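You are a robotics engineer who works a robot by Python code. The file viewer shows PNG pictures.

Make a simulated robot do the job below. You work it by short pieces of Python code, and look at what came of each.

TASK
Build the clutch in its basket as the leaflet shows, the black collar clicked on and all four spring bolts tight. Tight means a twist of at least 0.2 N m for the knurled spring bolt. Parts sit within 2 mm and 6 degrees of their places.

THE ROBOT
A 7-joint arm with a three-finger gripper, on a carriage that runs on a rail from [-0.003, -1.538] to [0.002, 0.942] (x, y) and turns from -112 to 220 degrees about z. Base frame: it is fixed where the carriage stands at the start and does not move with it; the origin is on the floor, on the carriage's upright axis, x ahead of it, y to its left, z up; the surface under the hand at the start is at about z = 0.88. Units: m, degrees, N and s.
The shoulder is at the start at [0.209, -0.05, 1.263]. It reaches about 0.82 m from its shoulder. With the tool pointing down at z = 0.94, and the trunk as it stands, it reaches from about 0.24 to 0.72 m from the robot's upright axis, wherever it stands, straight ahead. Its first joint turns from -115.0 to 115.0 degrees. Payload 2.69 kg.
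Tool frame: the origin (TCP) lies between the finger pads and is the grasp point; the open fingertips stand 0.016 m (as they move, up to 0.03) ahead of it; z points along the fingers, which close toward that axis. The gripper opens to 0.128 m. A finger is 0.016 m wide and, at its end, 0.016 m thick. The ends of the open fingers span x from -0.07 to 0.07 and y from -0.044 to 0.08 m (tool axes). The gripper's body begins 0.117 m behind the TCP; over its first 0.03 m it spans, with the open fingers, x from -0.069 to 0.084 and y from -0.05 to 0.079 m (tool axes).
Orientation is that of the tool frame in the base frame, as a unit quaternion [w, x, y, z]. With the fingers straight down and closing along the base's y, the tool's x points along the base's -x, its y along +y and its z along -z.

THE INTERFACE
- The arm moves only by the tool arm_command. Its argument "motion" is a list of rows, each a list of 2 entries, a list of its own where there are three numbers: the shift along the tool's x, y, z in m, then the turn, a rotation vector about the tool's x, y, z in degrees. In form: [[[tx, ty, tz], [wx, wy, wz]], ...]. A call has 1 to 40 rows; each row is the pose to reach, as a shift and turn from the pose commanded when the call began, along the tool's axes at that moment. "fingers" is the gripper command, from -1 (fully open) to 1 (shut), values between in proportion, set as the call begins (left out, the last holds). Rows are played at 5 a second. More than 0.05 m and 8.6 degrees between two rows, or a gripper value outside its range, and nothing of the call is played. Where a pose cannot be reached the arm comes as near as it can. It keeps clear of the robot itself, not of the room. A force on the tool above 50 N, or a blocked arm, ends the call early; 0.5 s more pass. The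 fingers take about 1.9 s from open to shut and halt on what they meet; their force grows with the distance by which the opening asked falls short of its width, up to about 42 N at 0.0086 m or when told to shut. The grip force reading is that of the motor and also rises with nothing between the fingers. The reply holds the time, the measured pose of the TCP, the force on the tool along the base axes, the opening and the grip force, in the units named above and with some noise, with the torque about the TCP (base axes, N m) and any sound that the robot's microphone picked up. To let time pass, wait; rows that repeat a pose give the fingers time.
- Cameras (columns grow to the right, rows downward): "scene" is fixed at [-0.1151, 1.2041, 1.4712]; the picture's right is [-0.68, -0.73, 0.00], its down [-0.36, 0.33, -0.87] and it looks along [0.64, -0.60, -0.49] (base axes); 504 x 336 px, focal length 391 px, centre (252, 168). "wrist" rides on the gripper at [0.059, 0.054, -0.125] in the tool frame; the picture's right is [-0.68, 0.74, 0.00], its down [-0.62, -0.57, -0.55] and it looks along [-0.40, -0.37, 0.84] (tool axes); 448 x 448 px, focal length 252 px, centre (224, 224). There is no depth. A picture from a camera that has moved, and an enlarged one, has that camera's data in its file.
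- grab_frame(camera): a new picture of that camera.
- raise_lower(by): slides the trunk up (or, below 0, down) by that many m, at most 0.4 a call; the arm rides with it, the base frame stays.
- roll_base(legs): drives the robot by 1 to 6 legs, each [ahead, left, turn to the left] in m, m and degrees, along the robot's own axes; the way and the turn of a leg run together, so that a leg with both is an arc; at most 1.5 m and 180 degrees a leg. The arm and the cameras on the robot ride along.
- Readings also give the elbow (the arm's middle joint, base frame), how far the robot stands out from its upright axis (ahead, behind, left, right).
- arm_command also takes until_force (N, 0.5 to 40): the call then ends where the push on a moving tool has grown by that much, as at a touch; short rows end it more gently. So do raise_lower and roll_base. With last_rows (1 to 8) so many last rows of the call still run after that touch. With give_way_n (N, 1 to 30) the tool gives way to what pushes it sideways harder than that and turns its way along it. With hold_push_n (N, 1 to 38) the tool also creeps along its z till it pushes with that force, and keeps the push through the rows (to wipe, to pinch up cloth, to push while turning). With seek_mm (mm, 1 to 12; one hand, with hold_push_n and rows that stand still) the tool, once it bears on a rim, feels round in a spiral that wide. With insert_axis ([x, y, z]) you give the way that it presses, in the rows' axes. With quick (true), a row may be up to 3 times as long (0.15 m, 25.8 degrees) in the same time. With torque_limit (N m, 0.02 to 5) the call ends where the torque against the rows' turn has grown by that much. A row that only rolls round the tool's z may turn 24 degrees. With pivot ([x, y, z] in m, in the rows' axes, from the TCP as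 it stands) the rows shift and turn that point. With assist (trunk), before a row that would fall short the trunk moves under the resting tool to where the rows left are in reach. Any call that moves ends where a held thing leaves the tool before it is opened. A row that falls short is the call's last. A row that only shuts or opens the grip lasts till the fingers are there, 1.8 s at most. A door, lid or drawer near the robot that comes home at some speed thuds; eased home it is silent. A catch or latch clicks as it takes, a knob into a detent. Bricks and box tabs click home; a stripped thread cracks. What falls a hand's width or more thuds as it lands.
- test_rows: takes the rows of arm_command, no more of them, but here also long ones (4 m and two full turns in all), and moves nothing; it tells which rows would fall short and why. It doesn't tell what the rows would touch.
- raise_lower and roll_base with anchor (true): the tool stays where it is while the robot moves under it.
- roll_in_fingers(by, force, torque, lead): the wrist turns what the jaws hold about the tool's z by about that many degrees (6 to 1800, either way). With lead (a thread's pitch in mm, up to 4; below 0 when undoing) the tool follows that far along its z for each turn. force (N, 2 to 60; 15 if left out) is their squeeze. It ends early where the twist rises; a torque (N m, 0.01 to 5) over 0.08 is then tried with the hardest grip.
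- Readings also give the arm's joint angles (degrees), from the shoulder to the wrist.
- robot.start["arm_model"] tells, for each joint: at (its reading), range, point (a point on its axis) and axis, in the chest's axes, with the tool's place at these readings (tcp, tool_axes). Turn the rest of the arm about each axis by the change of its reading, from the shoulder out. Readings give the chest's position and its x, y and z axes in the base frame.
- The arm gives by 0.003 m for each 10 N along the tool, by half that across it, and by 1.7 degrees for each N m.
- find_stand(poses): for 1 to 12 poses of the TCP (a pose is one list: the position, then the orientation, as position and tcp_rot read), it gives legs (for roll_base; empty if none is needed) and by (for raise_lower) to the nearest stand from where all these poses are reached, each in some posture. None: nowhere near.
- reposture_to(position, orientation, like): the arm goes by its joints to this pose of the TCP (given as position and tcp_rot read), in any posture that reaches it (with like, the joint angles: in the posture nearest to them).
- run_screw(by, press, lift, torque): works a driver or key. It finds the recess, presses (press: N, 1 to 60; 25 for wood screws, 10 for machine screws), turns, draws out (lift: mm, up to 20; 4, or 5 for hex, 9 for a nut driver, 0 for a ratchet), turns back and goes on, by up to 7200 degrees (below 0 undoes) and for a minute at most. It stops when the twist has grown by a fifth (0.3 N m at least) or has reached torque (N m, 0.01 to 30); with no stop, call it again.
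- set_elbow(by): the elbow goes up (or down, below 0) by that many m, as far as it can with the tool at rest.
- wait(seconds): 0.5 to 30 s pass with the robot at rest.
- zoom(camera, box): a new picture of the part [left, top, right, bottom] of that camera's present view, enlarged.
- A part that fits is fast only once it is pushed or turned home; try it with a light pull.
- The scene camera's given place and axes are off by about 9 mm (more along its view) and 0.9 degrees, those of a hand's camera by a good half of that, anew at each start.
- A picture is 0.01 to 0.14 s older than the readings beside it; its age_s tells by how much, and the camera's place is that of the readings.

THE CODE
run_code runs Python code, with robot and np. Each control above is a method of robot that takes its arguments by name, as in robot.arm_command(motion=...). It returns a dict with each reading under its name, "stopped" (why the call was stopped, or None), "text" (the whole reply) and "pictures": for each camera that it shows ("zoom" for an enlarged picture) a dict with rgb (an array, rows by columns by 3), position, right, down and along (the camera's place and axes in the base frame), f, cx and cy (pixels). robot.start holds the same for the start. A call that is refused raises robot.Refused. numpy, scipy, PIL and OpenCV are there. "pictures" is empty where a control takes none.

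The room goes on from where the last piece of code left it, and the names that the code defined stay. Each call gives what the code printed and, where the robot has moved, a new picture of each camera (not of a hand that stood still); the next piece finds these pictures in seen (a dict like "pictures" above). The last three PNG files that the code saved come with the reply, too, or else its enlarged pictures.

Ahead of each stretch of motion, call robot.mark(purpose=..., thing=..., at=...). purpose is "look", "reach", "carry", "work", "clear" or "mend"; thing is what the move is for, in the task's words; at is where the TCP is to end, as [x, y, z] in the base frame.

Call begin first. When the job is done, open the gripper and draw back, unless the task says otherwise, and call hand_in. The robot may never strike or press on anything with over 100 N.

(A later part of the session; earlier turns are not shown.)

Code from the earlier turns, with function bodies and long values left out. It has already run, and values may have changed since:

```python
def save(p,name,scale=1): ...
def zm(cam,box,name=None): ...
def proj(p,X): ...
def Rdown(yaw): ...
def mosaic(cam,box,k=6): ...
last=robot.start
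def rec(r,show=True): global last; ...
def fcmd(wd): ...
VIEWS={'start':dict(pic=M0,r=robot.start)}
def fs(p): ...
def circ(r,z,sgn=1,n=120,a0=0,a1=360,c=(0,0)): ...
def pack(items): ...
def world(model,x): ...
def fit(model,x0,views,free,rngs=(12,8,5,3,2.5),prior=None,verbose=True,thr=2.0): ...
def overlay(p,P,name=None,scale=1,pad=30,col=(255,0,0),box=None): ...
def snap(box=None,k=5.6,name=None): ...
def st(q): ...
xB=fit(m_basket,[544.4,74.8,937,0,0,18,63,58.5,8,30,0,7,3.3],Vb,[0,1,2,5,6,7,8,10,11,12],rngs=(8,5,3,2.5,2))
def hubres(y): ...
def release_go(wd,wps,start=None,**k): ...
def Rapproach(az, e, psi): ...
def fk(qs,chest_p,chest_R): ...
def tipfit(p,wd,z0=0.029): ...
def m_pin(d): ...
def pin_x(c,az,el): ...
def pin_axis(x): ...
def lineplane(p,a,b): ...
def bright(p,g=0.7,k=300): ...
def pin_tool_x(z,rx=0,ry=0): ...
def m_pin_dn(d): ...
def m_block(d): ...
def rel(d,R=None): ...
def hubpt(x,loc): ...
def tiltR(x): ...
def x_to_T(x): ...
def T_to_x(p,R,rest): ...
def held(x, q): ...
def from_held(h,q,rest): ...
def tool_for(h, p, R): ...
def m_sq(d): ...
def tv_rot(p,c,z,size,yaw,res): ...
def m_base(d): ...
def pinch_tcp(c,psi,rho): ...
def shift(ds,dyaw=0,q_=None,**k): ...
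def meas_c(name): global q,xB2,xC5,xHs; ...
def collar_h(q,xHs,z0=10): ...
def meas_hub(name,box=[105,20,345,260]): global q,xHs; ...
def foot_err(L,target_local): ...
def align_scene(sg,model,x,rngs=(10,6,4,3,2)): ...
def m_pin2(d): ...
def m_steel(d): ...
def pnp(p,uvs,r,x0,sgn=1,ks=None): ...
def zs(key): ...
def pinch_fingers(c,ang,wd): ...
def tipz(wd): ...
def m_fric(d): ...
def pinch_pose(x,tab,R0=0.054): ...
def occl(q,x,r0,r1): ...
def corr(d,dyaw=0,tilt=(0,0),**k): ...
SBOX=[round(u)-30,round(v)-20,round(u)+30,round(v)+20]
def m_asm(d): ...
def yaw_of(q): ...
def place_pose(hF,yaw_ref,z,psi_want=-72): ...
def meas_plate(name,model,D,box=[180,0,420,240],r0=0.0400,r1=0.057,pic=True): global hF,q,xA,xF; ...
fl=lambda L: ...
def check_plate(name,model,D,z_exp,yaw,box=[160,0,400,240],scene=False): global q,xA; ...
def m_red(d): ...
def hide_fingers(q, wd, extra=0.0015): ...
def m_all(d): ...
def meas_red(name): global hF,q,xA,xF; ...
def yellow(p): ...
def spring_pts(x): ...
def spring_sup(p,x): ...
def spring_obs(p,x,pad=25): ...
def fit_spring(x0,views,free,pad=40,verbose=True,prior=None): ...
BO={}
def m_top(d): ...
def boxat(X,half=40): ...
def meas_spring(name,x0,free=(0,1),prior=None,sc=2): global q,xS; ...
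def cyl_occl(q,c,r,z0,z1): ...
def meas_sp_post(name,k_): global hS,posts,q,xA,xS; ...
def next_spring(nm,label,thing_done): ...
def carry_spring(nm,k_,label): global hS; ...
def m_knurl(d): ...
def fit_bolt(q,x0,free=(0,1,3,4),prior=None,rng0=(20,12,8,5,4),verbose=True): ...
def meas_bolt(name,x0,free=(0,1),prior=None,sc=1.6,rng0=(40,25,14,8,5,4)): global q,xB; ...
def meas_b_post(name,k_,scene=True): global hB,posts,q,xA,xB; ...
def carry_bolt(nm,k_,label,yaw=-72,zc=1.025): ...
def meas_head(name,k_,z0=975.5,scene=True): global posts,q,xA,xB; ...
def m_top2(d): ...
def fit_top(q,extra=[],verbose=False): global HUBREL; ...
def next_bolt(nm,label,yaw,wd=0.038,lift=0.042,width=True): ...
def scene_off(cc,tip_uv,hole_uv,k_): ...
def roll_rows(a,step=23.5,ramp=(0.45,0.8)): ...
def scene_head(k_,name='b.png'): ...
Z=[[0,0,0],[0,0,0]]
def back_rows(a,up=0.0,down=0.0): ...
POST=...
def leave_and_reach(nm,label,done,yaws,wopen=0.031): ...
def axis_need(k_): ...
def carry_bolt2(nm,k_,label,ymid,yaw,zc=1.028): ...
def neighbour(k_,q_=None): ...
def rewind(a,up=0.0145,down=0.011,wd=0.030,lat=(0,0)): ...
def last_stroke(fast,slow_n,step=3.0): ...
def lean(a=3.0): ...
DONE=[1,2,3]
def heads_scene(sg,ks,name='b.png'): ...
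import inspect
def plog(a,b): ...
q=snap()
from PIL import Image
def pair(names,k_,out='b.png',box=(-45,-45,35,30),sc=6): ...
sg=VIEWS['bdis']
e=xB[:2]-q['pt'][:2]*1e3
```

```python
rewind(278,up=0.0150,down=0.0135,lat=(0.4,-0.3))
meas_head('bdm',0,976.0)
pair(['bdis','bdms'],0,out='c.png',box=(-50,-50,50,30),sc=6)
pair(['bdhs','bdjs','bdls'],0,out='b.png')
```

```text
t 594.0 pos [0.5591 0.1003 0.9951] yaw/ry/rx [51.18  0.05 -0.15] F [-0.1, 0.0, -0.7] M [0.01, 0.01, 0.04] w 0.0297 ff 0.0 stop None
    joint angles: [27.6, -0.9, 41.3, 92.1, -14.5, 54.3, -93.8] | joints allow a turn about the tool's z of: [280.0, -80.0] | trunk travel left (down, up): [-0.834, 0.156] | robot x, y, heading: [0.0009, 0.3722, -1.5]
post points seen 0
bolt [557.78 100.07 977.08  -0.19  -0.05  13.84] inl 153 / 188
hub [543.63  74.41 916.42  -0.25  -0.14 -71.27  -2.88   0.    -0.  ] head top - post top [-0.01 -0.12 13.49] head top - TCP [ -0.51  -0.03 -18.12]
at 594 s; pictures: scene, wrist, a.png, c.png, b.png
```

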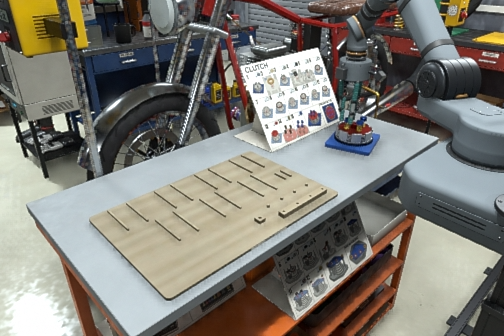

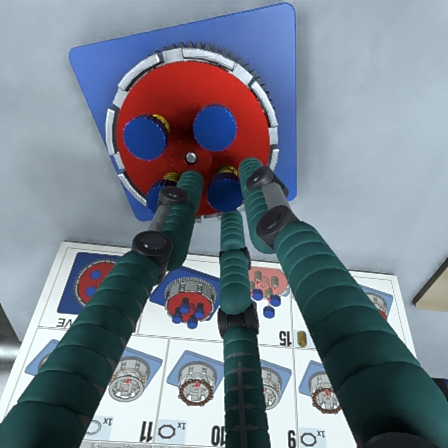

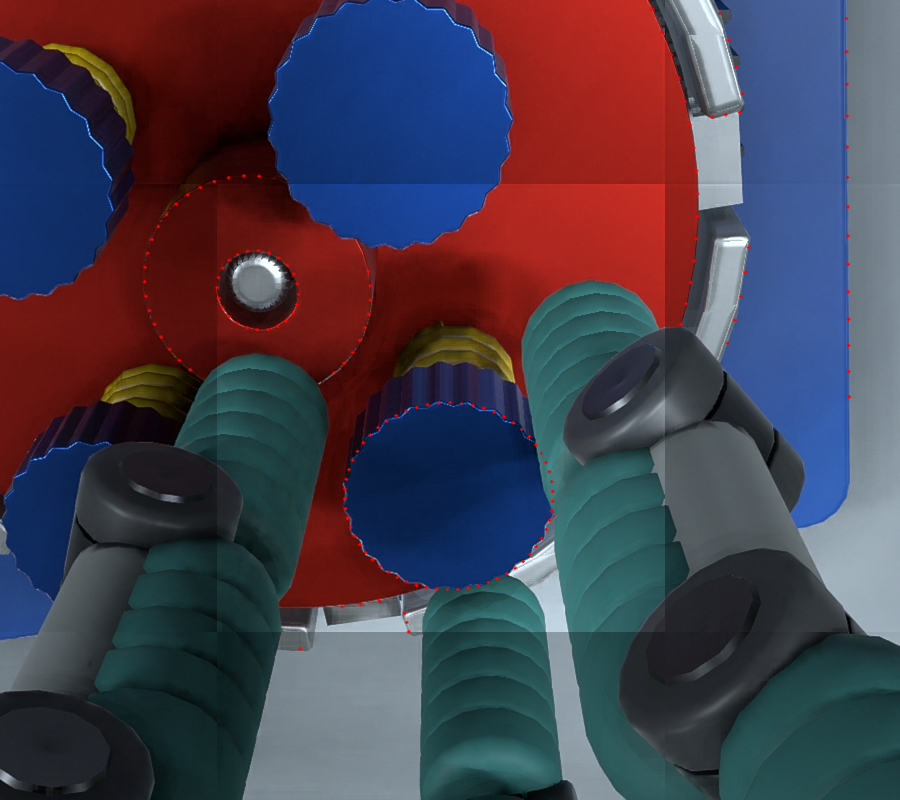

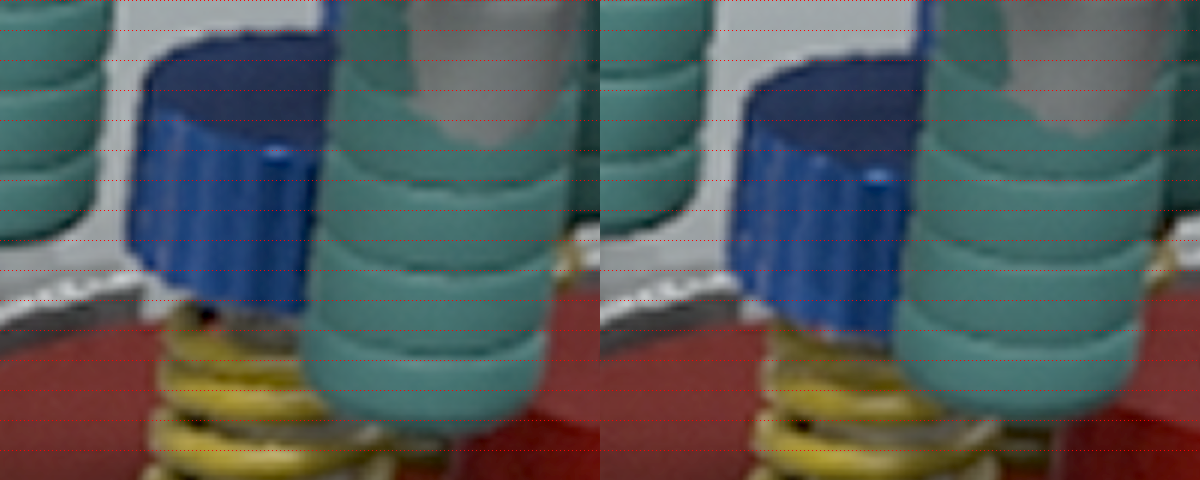

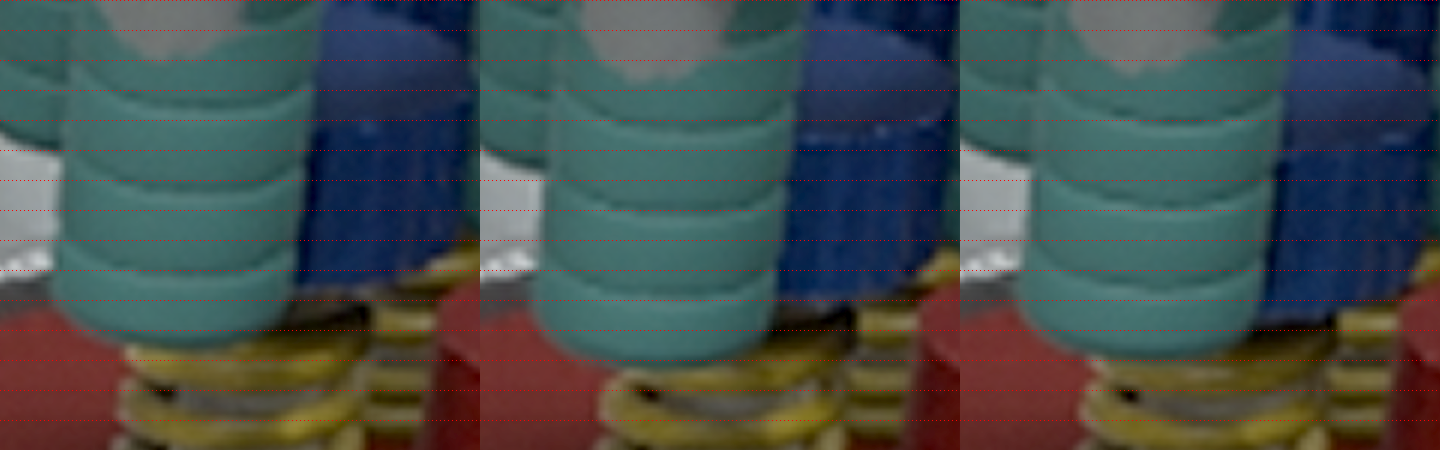

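```python
r=last_stroke(198,27)
meas_head('bdn',0,975.8)
```

```text
rows 37 to 279.0
t 601.9 pos [0.5578 0.1    0.9943] yaw/ry/rx [151.65   0.    -0.  ] F [0.0, 0.7, 0.5] M [0.04, 0.06, -0.04] w 0.0248 ff 41.3 stop stopped in row 33: the torque grew by the amount asked; the commanded pose is now the measured one
    joint angles: [-4.9, 42.8, 47.2, 79.9, -16.7, 62.0, 152.2] | joints allow a turn about the tool's z of: [20.0, -340.0] | trunk travel left (down, up): [-0.834, 0.156] | robot x, y, heading: [0.0009, 0.3722, -1.5] | stopped in row 33: the torque grew by the amount asked; the commanded pose is now the measured one
post points seen 0
bolt [558.64  99.66 976.18   0.03  -0.63  12.36] inl 90 / 118
hub [544.92  73.97 915.88   0.05   0.06 -71.05  -2.88   0.    -0.  ] head top - post top [-0.49  0.11 13.05] head top - TCP [  0.34  -0.15 -17.98]
at 602 s; pictures: scene, wrist, a.png, b.png
```

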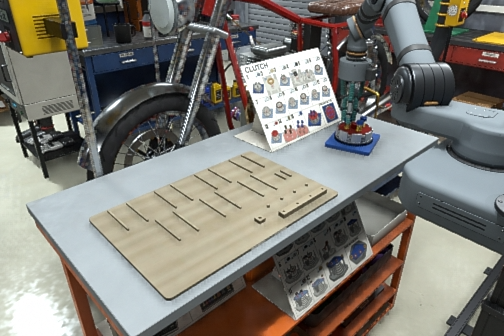

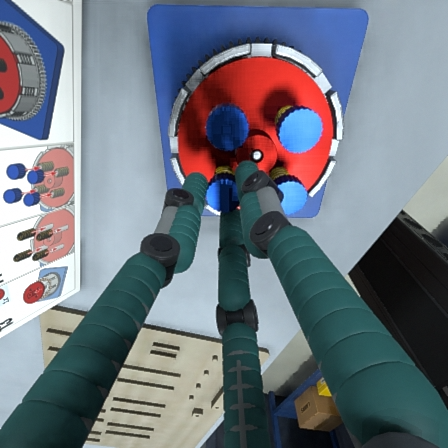

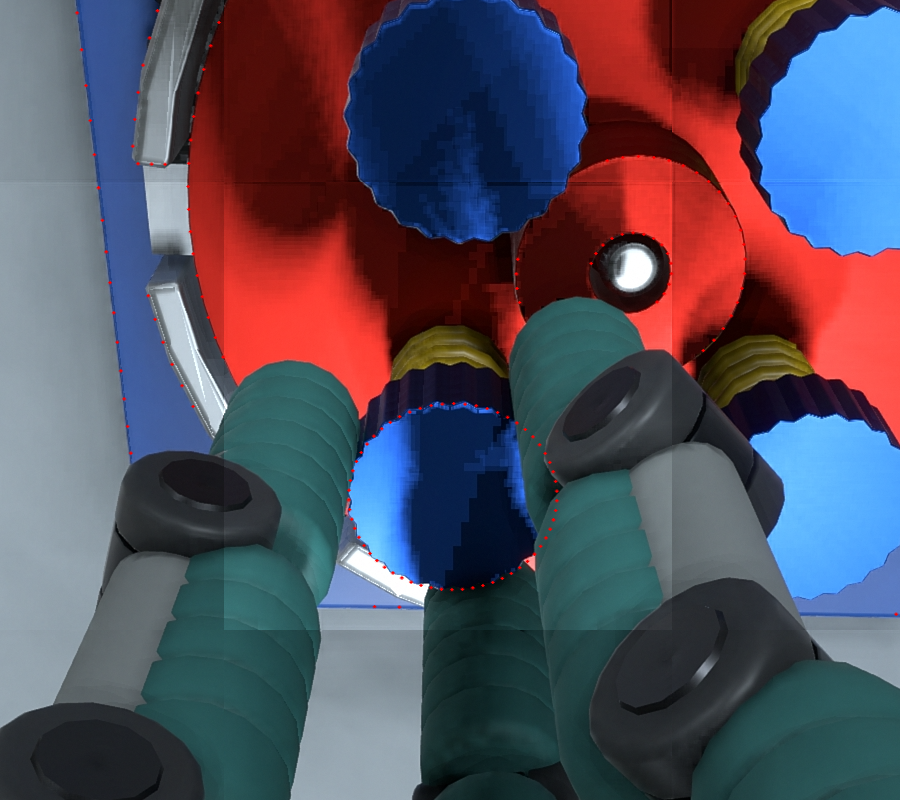

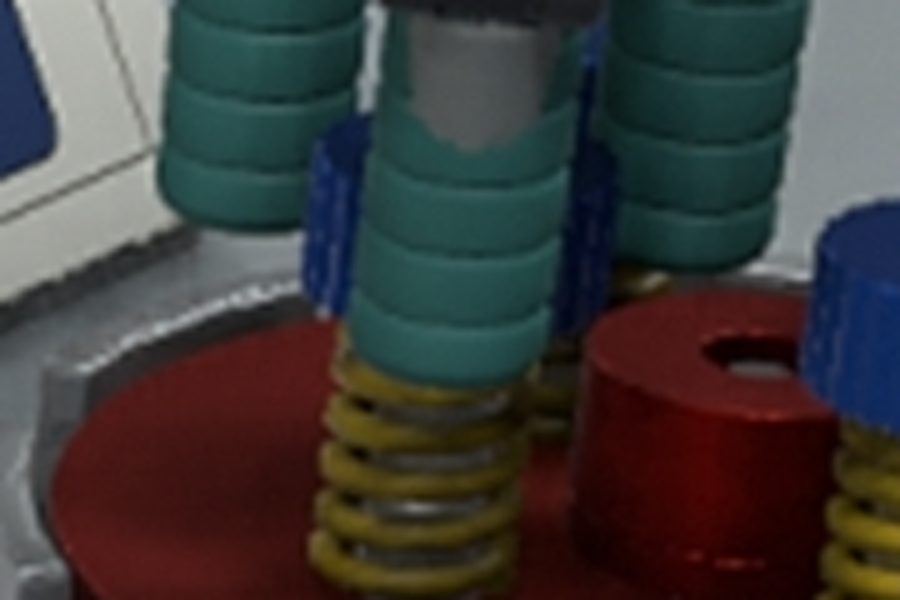

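```python
lean(3.0)
meas_head('bdo',0,975.5)
for k_ in (1,2,3): neighbour(k_)
```

```text
t 603.7 pos [0.5583 0.0998 0.9943] yaw/ry/rx [149.98   0.    -0.  ] F [0.1, 0.0, 0.2] M [-0.01, 0.0, 0.07] w 0.0248 ff 40.8 stop stopped in row 7: the torque grew by the amount asked; the commanded pose is now the measured one
    joint angles: [-5.1, 43.0, 47.3, 79.6, -16.8, 62.1, 153.9] | joints allow a turn about the tool's z of: [20.0, -340.0] | trunk travel left (down, up): [-0.834, 0.156] | robot x, y, heading: [0.0009, 0.3722, -1.5] | stopped in row 7: the torque grew by the amount asked; the commanded pose is now the measured one
post points seen 0
bolt [558.35  99.57 976.08   0.01  -0.81  10.94] inl 102 / 120
hub [544.19  73.83 916.55   0.03   0.07 -71.07  -2.88   0.    -0.  ] head top - post top [-0.07  0.14 12.29] head top - TCP [  0.22   0.12 -18.64]
bolt on post 1 top - post [-0.64  0.78 10.98] knurl - hub 10.09
bolt on post 2 top - post [-0.75  0.12  9.83] knurl - hub 8.54
bolt on post 3 top - post [-0.04 -0.16 11.02] knurl - hub 13.35
at 604 s; pictures: scene, wrist, a.png, b.png
```

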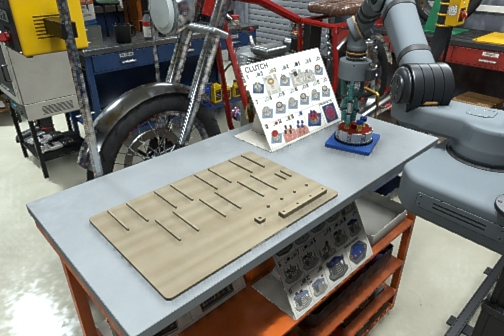

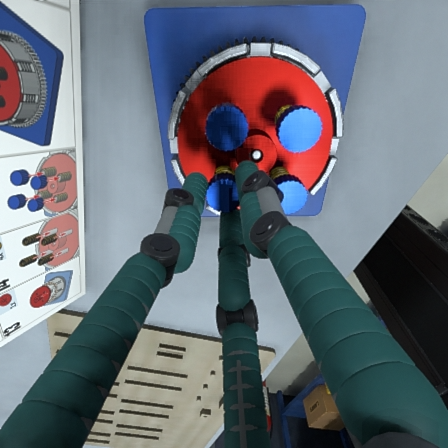

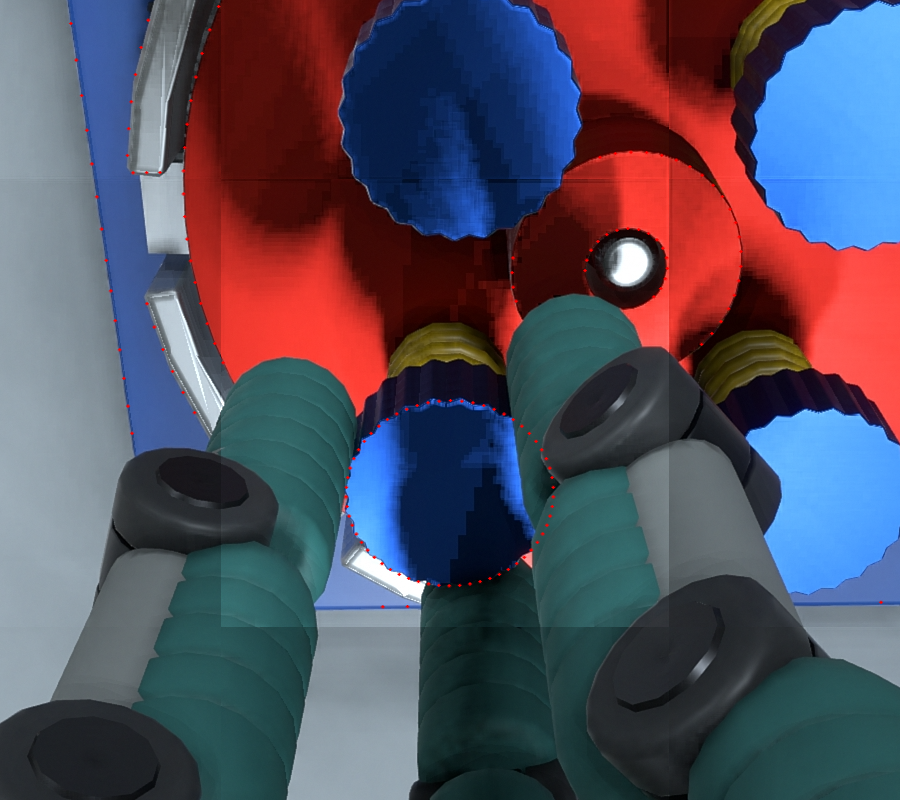

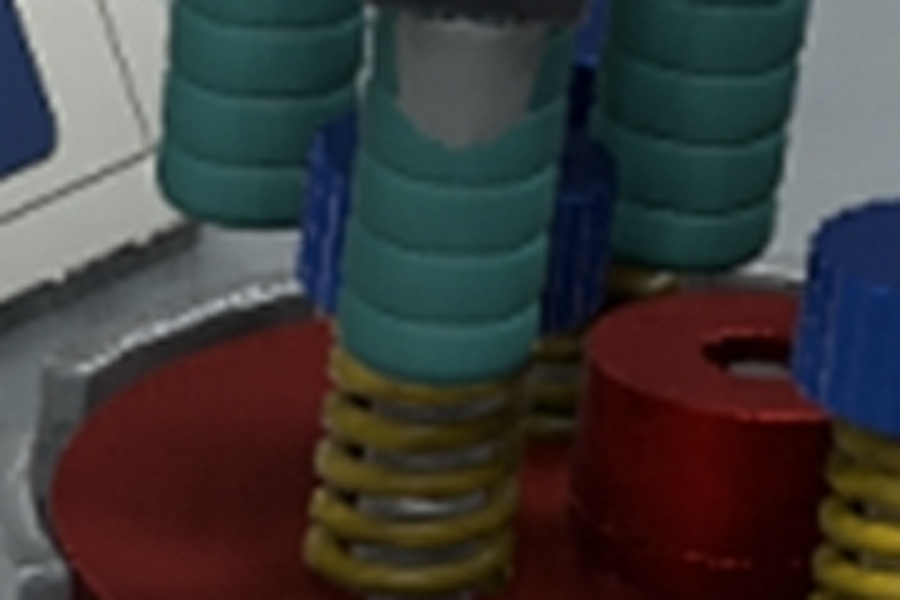

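```python
DONE[:]=[0,1,2,3]
p0,R0=st(q)
Pt=np.r_[POST[1][:2]*1e-3,1.045]
robot.mark(purpose='clear',thing='spring bolt 4',at=Pt.tolist())
release_go(0.031,[(p0+[0,0,0.03],R0),(Pt,Rdown(138))],start=(p0,R0),v=0.12,blend=0.015,hold=1,ramp=1.5)
sg=fs(zm('scene',SBOX)); VIEWS['s4heads']=sg
x=heads_scene(sg,[0,1,2,3]); print(x.round(2))
q=snap([104,20,344,260],name='w4heads')
save(q,'a.png',0.7)
```

```text
t 605.7 pos [0.5203 0.0891 1.0441] yaw/ry/rx [138.16  -0.21  -0.08] F [-0.4, -1.0, 0.7] M [0.0, 0.02, -0.02] w 0.0313 ff 0.1 stop None
    joint angles: [-5.5, 48.1, 38.1, 84.6, -18.2, 67.1, 159.3] | joints allow a turn about the tool's z of: [20.0, -350.0] | trunk travel left (down, up): [-0.834, 0.156] | robot x, y, heading: [0.0009, 0.3722, -1.5]
fit [544.15  74.82 963.14   0.     0.    61.06  13.29  13.18  11.6   11.55] 
 +- [0.13 0.2  0.12 0.   0.   0.16 0.1  0.1  0.11 0.1 ] n [436] inl 360 med 0.3
[544.15  74.82 963.14   0.     0.    61.06  13.29  13.18  11.6   11.55]
at 606 s; pictures: scene, wrist, b.png, a.png
```

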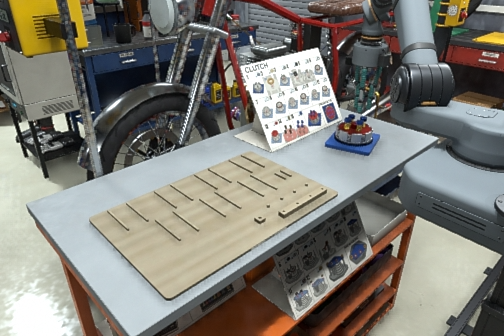

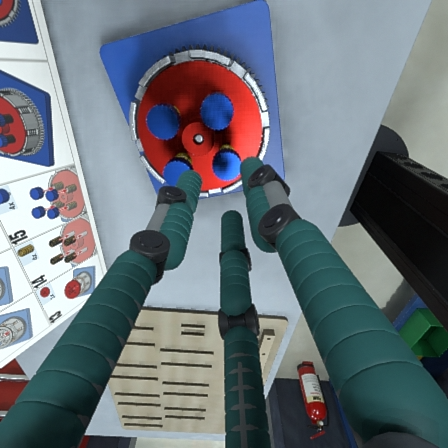

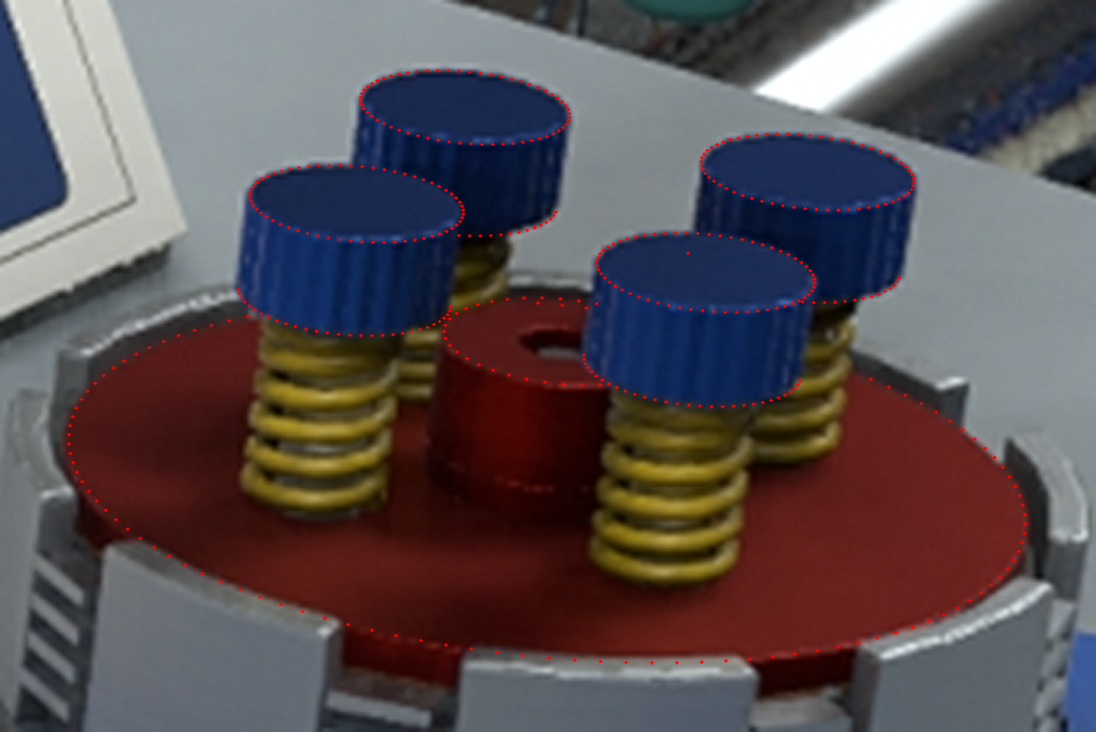

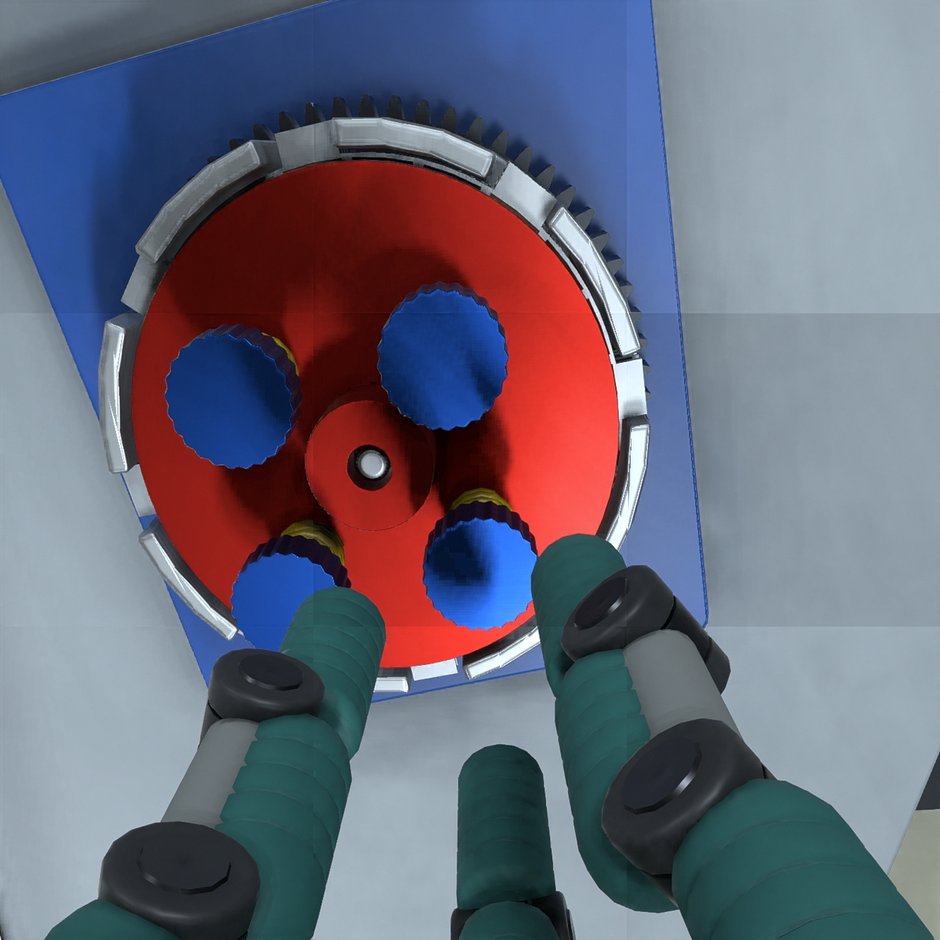

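```python
print({k:np.round(v[:3],1).tolist() for k,v in BO.items()})
print([ (k,VIEWS[k]['rgb'].shape[:2]) for k in VIEWS if np.linalg.norm(np.array(VIEWS[k]['position'])-[-0.115,1.204,1.471])<0.1])
print([k for k in VIEWS if np.linalg.norm(np.array(VIEWS[k]['position'])-[-0.115,1.204,1.471])>=0.1])
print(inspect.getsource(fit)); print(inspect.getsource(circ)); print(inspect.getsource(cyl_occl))
```

```text
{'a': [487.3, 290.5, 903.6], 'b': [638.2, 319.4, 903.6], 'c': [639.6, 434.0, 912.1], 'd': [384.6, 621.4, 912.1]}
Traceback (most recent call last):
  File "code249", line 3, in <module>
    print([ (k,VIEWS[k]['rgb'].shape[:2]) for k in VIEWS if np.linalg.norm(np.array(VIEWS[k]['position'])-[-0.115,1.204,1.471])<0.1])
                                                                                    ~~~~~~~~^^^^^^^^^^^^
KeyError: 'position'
at 606 s; pictures: none, as the robot has not moved
```

```python
V={k:v for k,v in VIEWS.items() if isinstance(v,dict) and 'position' in v and 'rgb' in v}
print([ (k,V[k]['rgb'].shape[:2]) for k in V if np.linalg.norm(np.array(V[k]['position'])-[-0.115,1.204,1.471])<0.1])
print([k for k in V if np.linalg.norm(np.array(V[k]['position'])-[-0.115,1.204,1.471])>=0.1])
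```

```text
[('sred', (336, 504)), ('sparts', (672, 1008)), ('sbd', (550, 500)), ('sba', (550, 500)), ('sbb', (550, 500)), ('bads', (336, 504)), ('baes', (336, 504)), ('bafs', (336, 504)), ('bags', (336, 504)), ('bbds', (336, 504)), ('bbes', (336, 504)), ('bbfs', (336, 504)), ('bbgs', (336, 504)), ('bbjs', (336, 504)), ('bbls', (336, 504)), ('bcds', (336, 504)), ('bces', (336, 504)), ('bcfs', (336, 504)), ('bcgs', (336, 504)), ('bchs', (336, 504)), ('bcis', (336, 504)), ('bcjs', (336, 504)), ('bcks', (336, 504)), ('b1rs', (336, 504)), ('b1ss', (336, 504)), ('s3heads', (336, 504)), ('bdds', (336, 504)), ('bdes', (336, 504)), ('bdfs', (336, 504)), ('bdgs', (336, 504)), ('bdhs', (336, 504)), ('bdis', (336, 504)), ('bdjs', (336, 504)), ('bdls', (336, 504)), ('bdms', (336, 504)), ('bdns', (336, 504)), ('bdos', (336, 504)), ('s4heads', (336, 504))]
['w3', 'w3b', 'w4', 'w5', 'w6', 'w7', 'w8', 'w9', 'f1', 'f1z', 'f2', 'g18', 'f3', 'f4', 'f4z', 'f5', 'f6', 'f7', 'f8', 'h1', 'h2', 'h3', 'h4', 'hub1', 'hub2', 'hub3', 'hub4', 'hub5', 'hub6', 'c1', 'F1a', 'c1b', 'c2', 'c3', 'c4', 'c5', 'c6', 'c7', 'c8', 'c9', 'c10', 'c11', 'c12', 'p1', 'p2', 'p3', 'p4', 'p5', 'p6', 'F4a', 'F4b', 'F4c', 'F4d', 'F4e', 'F4f', 'F4g', 'S3a', 'S3b', 'S3c', 'S3d', 'S3e', 'S3f', 'S3g', 'F3a', 'F3b', 'F3c', 'F3d', 'F3e', 'F3f', 'F3g', 'S1a', 'S1b', 'S1c', 'S1d', 'S1e', 'S1f', 'S1g', 'S1h', 'S1i', 'S1j', 'S1k', 'F2a', 'F2b', 'F2c', 'F2d', 'F2e', 'F2f', 'F2g', 'S2a', 'S2b', 'S2c', 'S2d', 'S2e', 'S2f', 'S2g', 'F1a2', 'F1b', 'F1c', 'pass1', 'F1d', 'F1e', 'F1g', 'Ra', 'Rb', 'Rc', 'Rd', 'Re', 'Rf', 'Rg', 'spr_w', 'sAa', 'sAb', 'sAc', 'sAd', 'sAe', 'sBa', 'sBb', 'sBc', 'sBd', 'sBe', 'sBf', 'sCa', 'bolt_a_sC', 'bolt_b_sC', 'bolt_c_sC', 'sCb', 'sCb2', 'sCc', 'sCd', 'sCe', 'sCf', 'sDa', 'sDb', 'sDc', 'sDd', 'sDe', 'baa',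 'bab', 'bab2', 'bac', 'bad', 'bae', 'baf', 'bag', 'bba', 'bbb', 'bbc', 'bbd', 'bbe', 'bbf', 'bbg', 'bbh', 'bbi', 'bbj', 'bbk', 'bbl', 'bbm', 'bca', 'bcb', 'bcc', 'bcd', 'bce', 'bcf', 'bcg', 'bch', 'bci', 'bcj', 'bck', 'bcl', 'bcm', 'bcn', 'b1r', 'b1s', 'bda', 'bdb', 'bdc', 'bdd', 'bde', 'bdf', 'bdg', 'bdh', 'bdi', 'bdj', 'bdk', 'bdl', 'bdm', 'bdn', 'bdo', 'w4heads']
at 606 s; pictures: none, as the robot has not moved
```

```python
def m_posts(d):
    it=[]
    for k_ in range(4):
        a=np.radians(90*k_); c=(0.02928*np.cos(a),0.02928*np.sin(a))
        it+=[circ(0.00493,d[k_]*1e-3,1,40,c=c)+(0,),circ(0.00318,d[k_]*1e-3,-1,40,c=c)+(0,)]
    it+=[circ(0.0554,-0.0239,1,120)+(0,),circ(0.0136,-0.0069,1,40)+(0,)]
    return pack(it)
for n,out in (('sred','a.png'),('sparts','c.png'),('bads','b.png')):
    sg=VIEWS[n]; print(n,sg['f'],sg.get('cx'),sg.get('cy'))
    try:
        c=proj(sg,np.array([[0.544,0.075,0.96]]))[0]; print(c)
        if not(0<c[0]<sg['rgb'].shape[1] and 0<c[1]<sg['rgb'].shape[0]): continue
        x=fit(m_posts,np.r_[544.2,74.8,963.5,0,0,61.2,0,0,0,0],[sg],[0,1,2,5,6,7,8,9],rngs=(6,4,3,2),prior={1:(74.8,0.2)})
        overlay(sg,world(m_posts,x)[0],out,scale=3.5*(1 if sg['f']>1500 else 2),pad=20)
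    except Exception as e: print('err',e)
```

```text
sred 2344.7 372.0 -222.0
[ 992.6941 -496.5489]
sparts 2344.7 174.0 234.0
[794.6941 -40.5489]
bads 3282.6 -613.2 495.6
[255.777  111.2292]
fit [544.35  74.83 963.43   0.     0.    63.56   0.04   0.05   0.     0.13] 
 +- [  0.14   0.2    0.11   0.     0.     0.18   0.1    0.1  100.     0.1 ] n [377] inl 295 med 0.51
at 606 s; pictures: b.png
```

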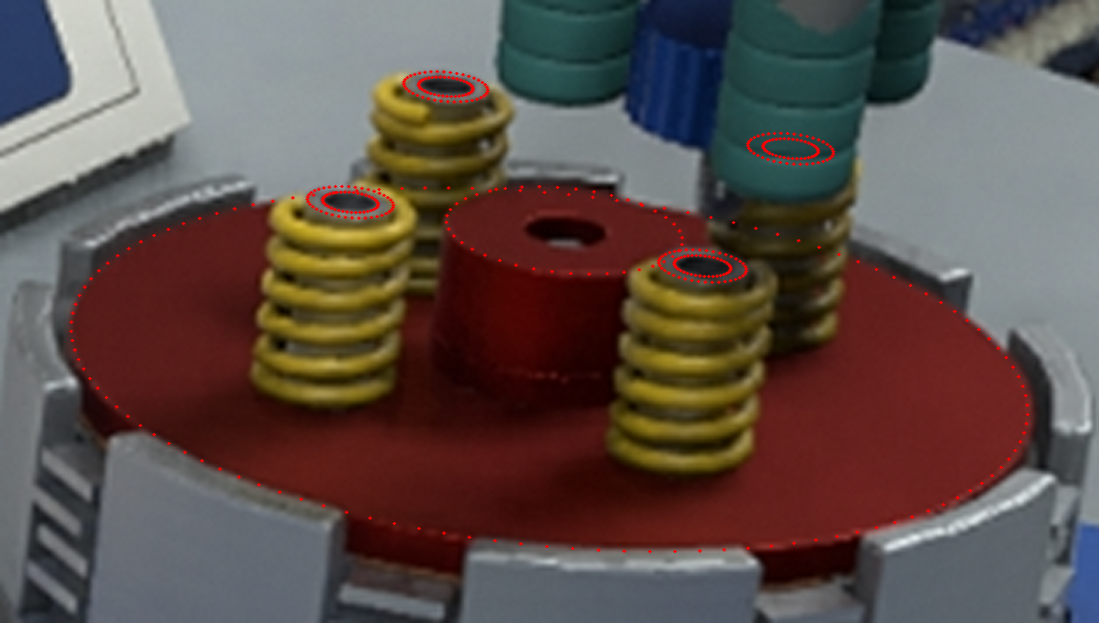

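```python
from PIL import ImageDraw
def strip(names,k_,out,box=(-45,-55,45,25),sc=4):
    ims=[]
    for n in names:
        sg=VIEWS[n]; a_=np.radians(61.3+90*k_); Pp=np.r_[544.2+29.28*np.cos(a_),74.8+29.28*np.sin(a_),963.4]*1e-3
        c=proj(sg,Pp[None])[0]
        im=Image.fromarray(np.asarray(sg['rgb']).astype(np.uint8))
        b=[c[0]+box[0],c[1]+box[1],c[0]+box[2],c[1]+box[3]]
        im=im.transform((int((box[2]-box[0])*sc),int((box[3]-box[1])*sc)),Image.EXTENT,[v+0.5 for v in b],Image.BICUBIC)
        a=np.asarray(im).astype(float); a=255*(a/255)**0.65
        im=Image.fromarray(a.astype(np.uint8)); dr=ImageDraw.Draw(im)
        for dz,col in ((11.4,(255,0,0)),(14.4,(255,255,0))):
            for zz,(a0,a1) in ((dz,(0,360)),(dz-11.6,(50,230))):
                uv=(proj(sg,circ(0.0122,zz*1e-3,1,36,a0,a1)[0]+Pp)-b[:2])*sc
                for u,v in uv: dr.point((u,v),fill=col); dr.point((u+1,v),fill=col)
        dr.text((3,3),n,fill=(255,255,255)); ims.append(np.asarray(im))
    while len(ims)%4: ims.append(ims[0]*0)
    Image.fromarray(np.vstack([np.hstack(ims[i:i+4]) for i in range(0,len(ims),4)])).save(out)
strip(['baes','bafs','bags','s4heads'],1,'a.png')
strip(['bbes','bbfs','bbgs','bbjs','bbls','bcds','s3heads','s4heads'],3,'b.png')
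strip(['bces','bcfs','bcgs','bchs','bcis','bcjs','bcks','s4heads'],2,'c.png')
```

```text
at 606 s; pictures: a.png, b.png, c.png
```

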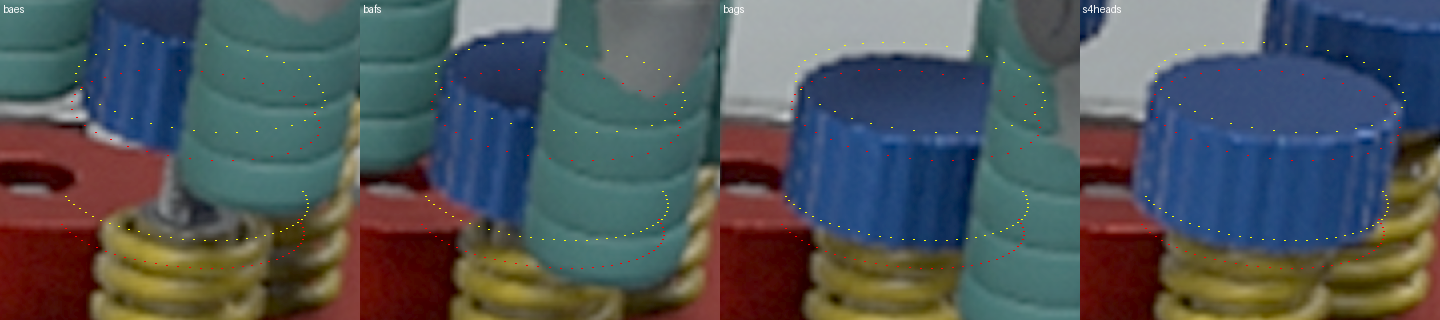

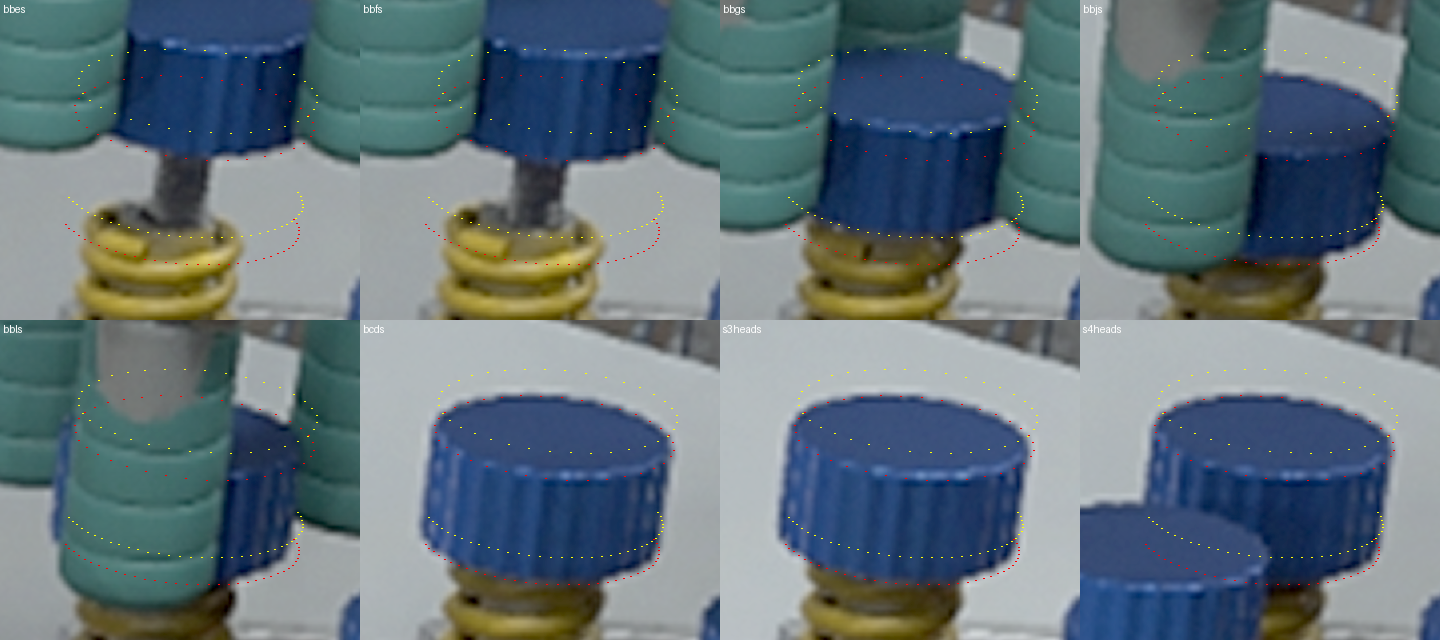

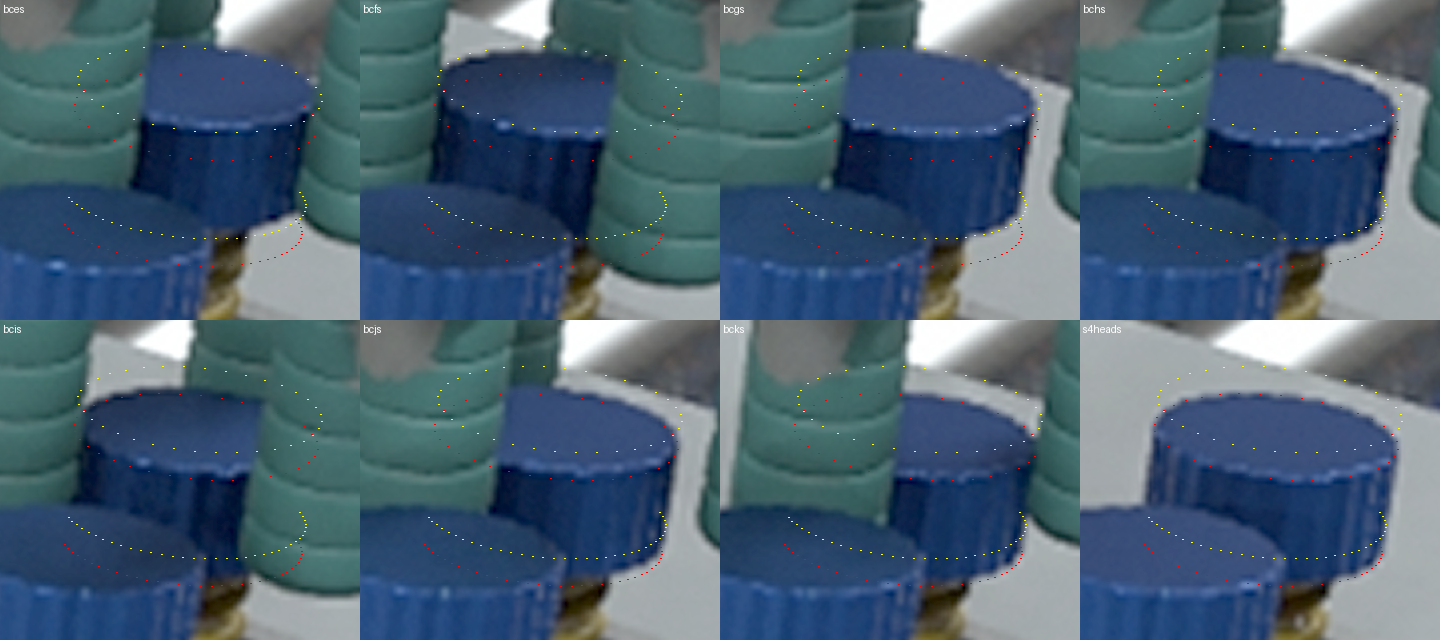

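```python
strip(['bdfs','bdgs','bdhs','bdis','bdjs','bdls','bdms','s4heads'],0,'d.png')
```

```text
at 606 s; pictures: d.png
```

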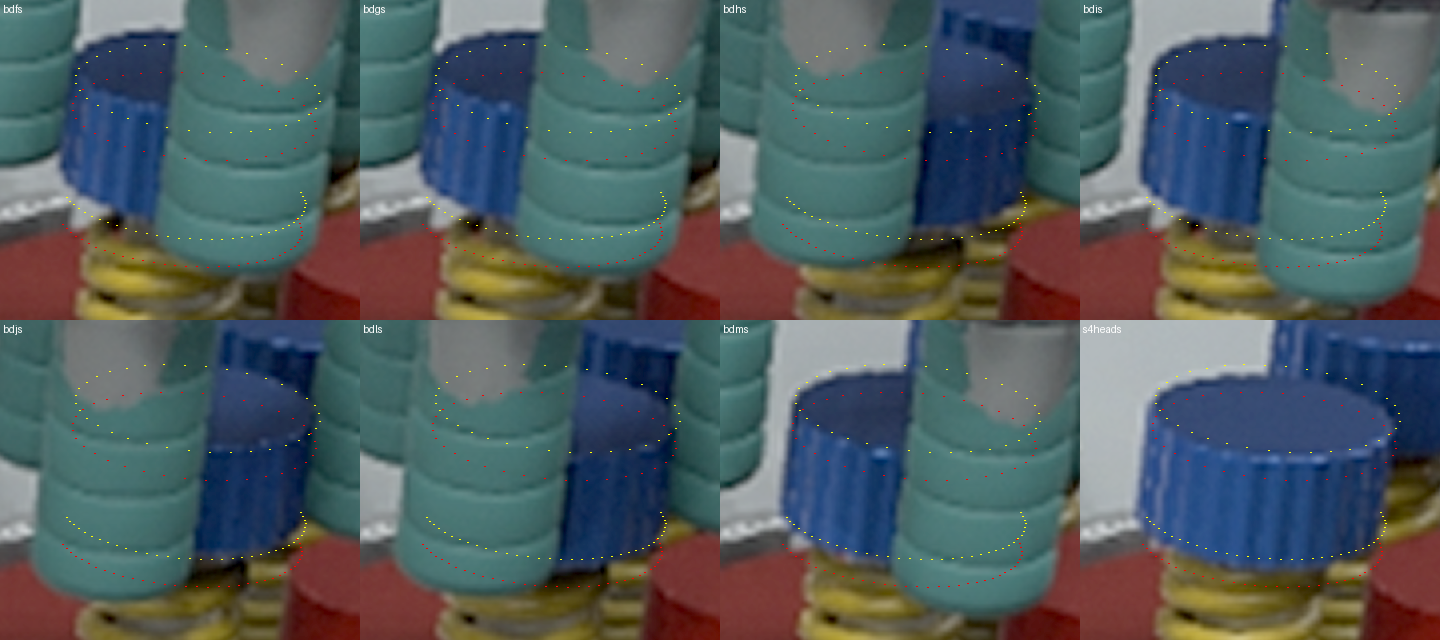

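```python
def strip2(items,out,box=(-45,-85,45,15),sc=4):
    ims=[]
    for n,k_ in items:
        sg=VIEWS[n]; a_=np.radians(61.3+90*k_); Pp=np.r_[544.2+29.28*np.cos(a_),74.8+29.28*np.sin(a_),963.4]*1e-3
        c=proj(sg,Pp[None])[0]
        im=Image.fromarray(np.asarray(sg['rgb']).astype(np.uint8))
        b=[c[0]+box[0],c[1]+box[1],c[0]+box[2],c[1]+box[3]]
        im=im.transform((int((box[2]-box[0])*sc),int((box[3]-box[1])*sc)),Image.EXTENT,[v+0.5 for v in b],Image.BICUBIC)
        a=np.asarray(im).astype(float); a=255*(a/255)**0.6
        a[::20,::5]=[255,0,0]
        im=Image.fromarray(a.astype(np.uint8)); ImageDraw.Draw(im).text((3,3),n,fill=(255,255,255)); ims.append(np.asarray(im))
    Image.fromarray(np.hstack(ims)).save(out)
strip2([('bads',1),('bbds',3),('bcds',2),('bdes',0)],'a.png')
ims=[]
for n,k in (('sba','a'),('sbb','b'),('sbd','d')):
    sg=VIEWS[n]; c=proj(sg,BO[k][None,:3]*1e-3)[0]; print(n,c,sg['f'])
    im=Image.fromarray(np.asarray(sg['rgb']).astype(np.uint8)); s=sg['f']/np.linalg.norm(np.array(sg['position'])-BO[k][:3]*1e-3)*0.025
    im=im.transform((450,450),Image.EXTENT,[c[0]-s,c[1]-0.6*s,c[0]+s,c[1]+1.4*s],Image.BICUBIC); ims.append((255*(np.asarray(im)/255.)**0.7).astype(np.uint8))
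Image.fromarray(np.hstack(ims)).save('b.png')
```

```text
sba [260.5116 176.6855] 11723.5
sbb [253.1877 181.2285] 11723.5
sbd [254.6838 163.1147] 11723.5
at 606 s; pictures: a.png, b.png
```

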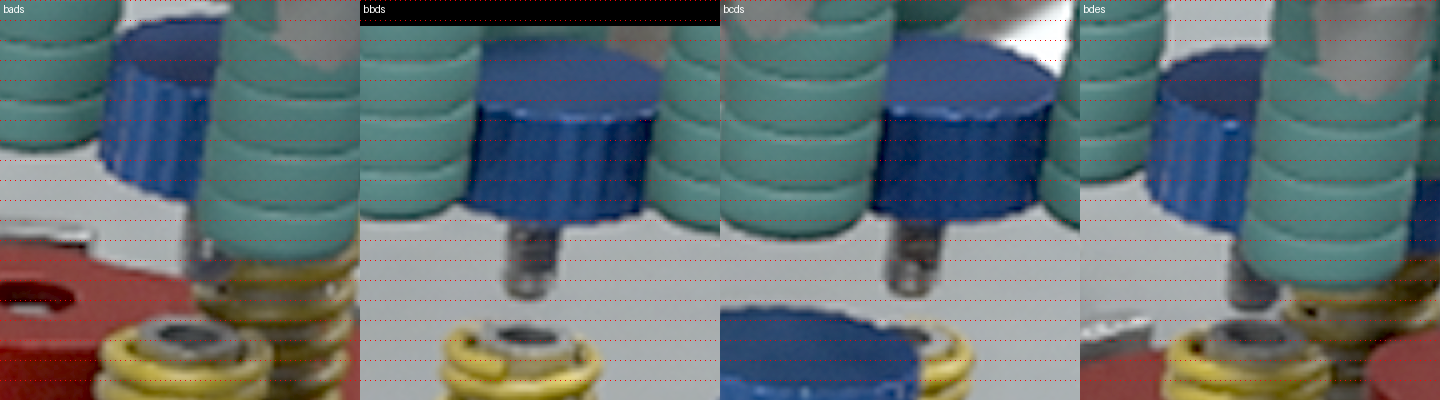

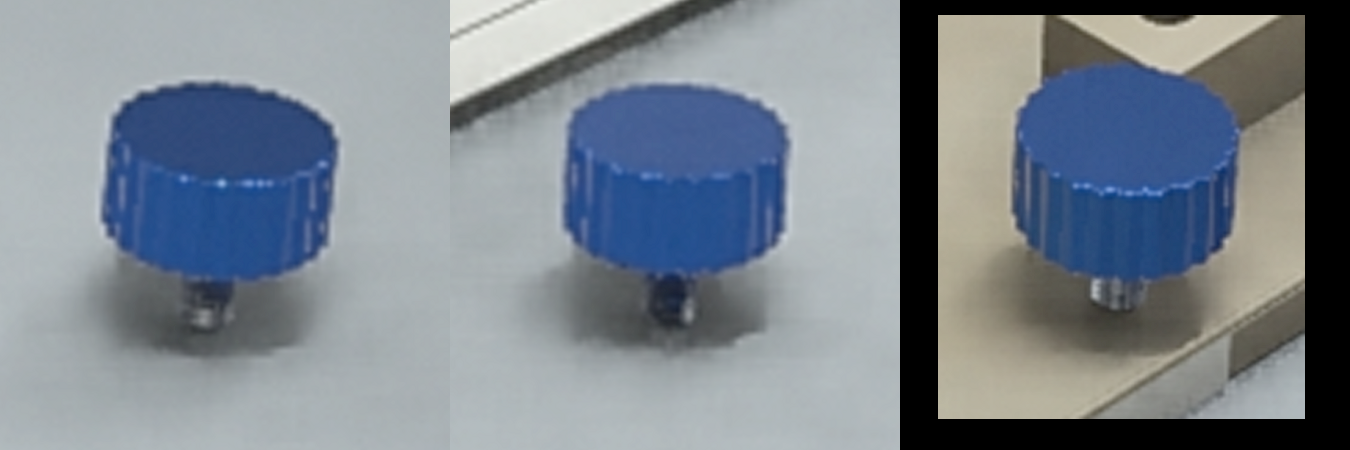

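```python
p=mosaic('wrist',[0,30,110,230],5.6)
save(p,'a.png',1.0)
s2=mosaic('scene',[265,85,345,140],6)
save(s2,'b.png',2.5)
```

```text
at 606 s; pictures: a.png, b.png
```

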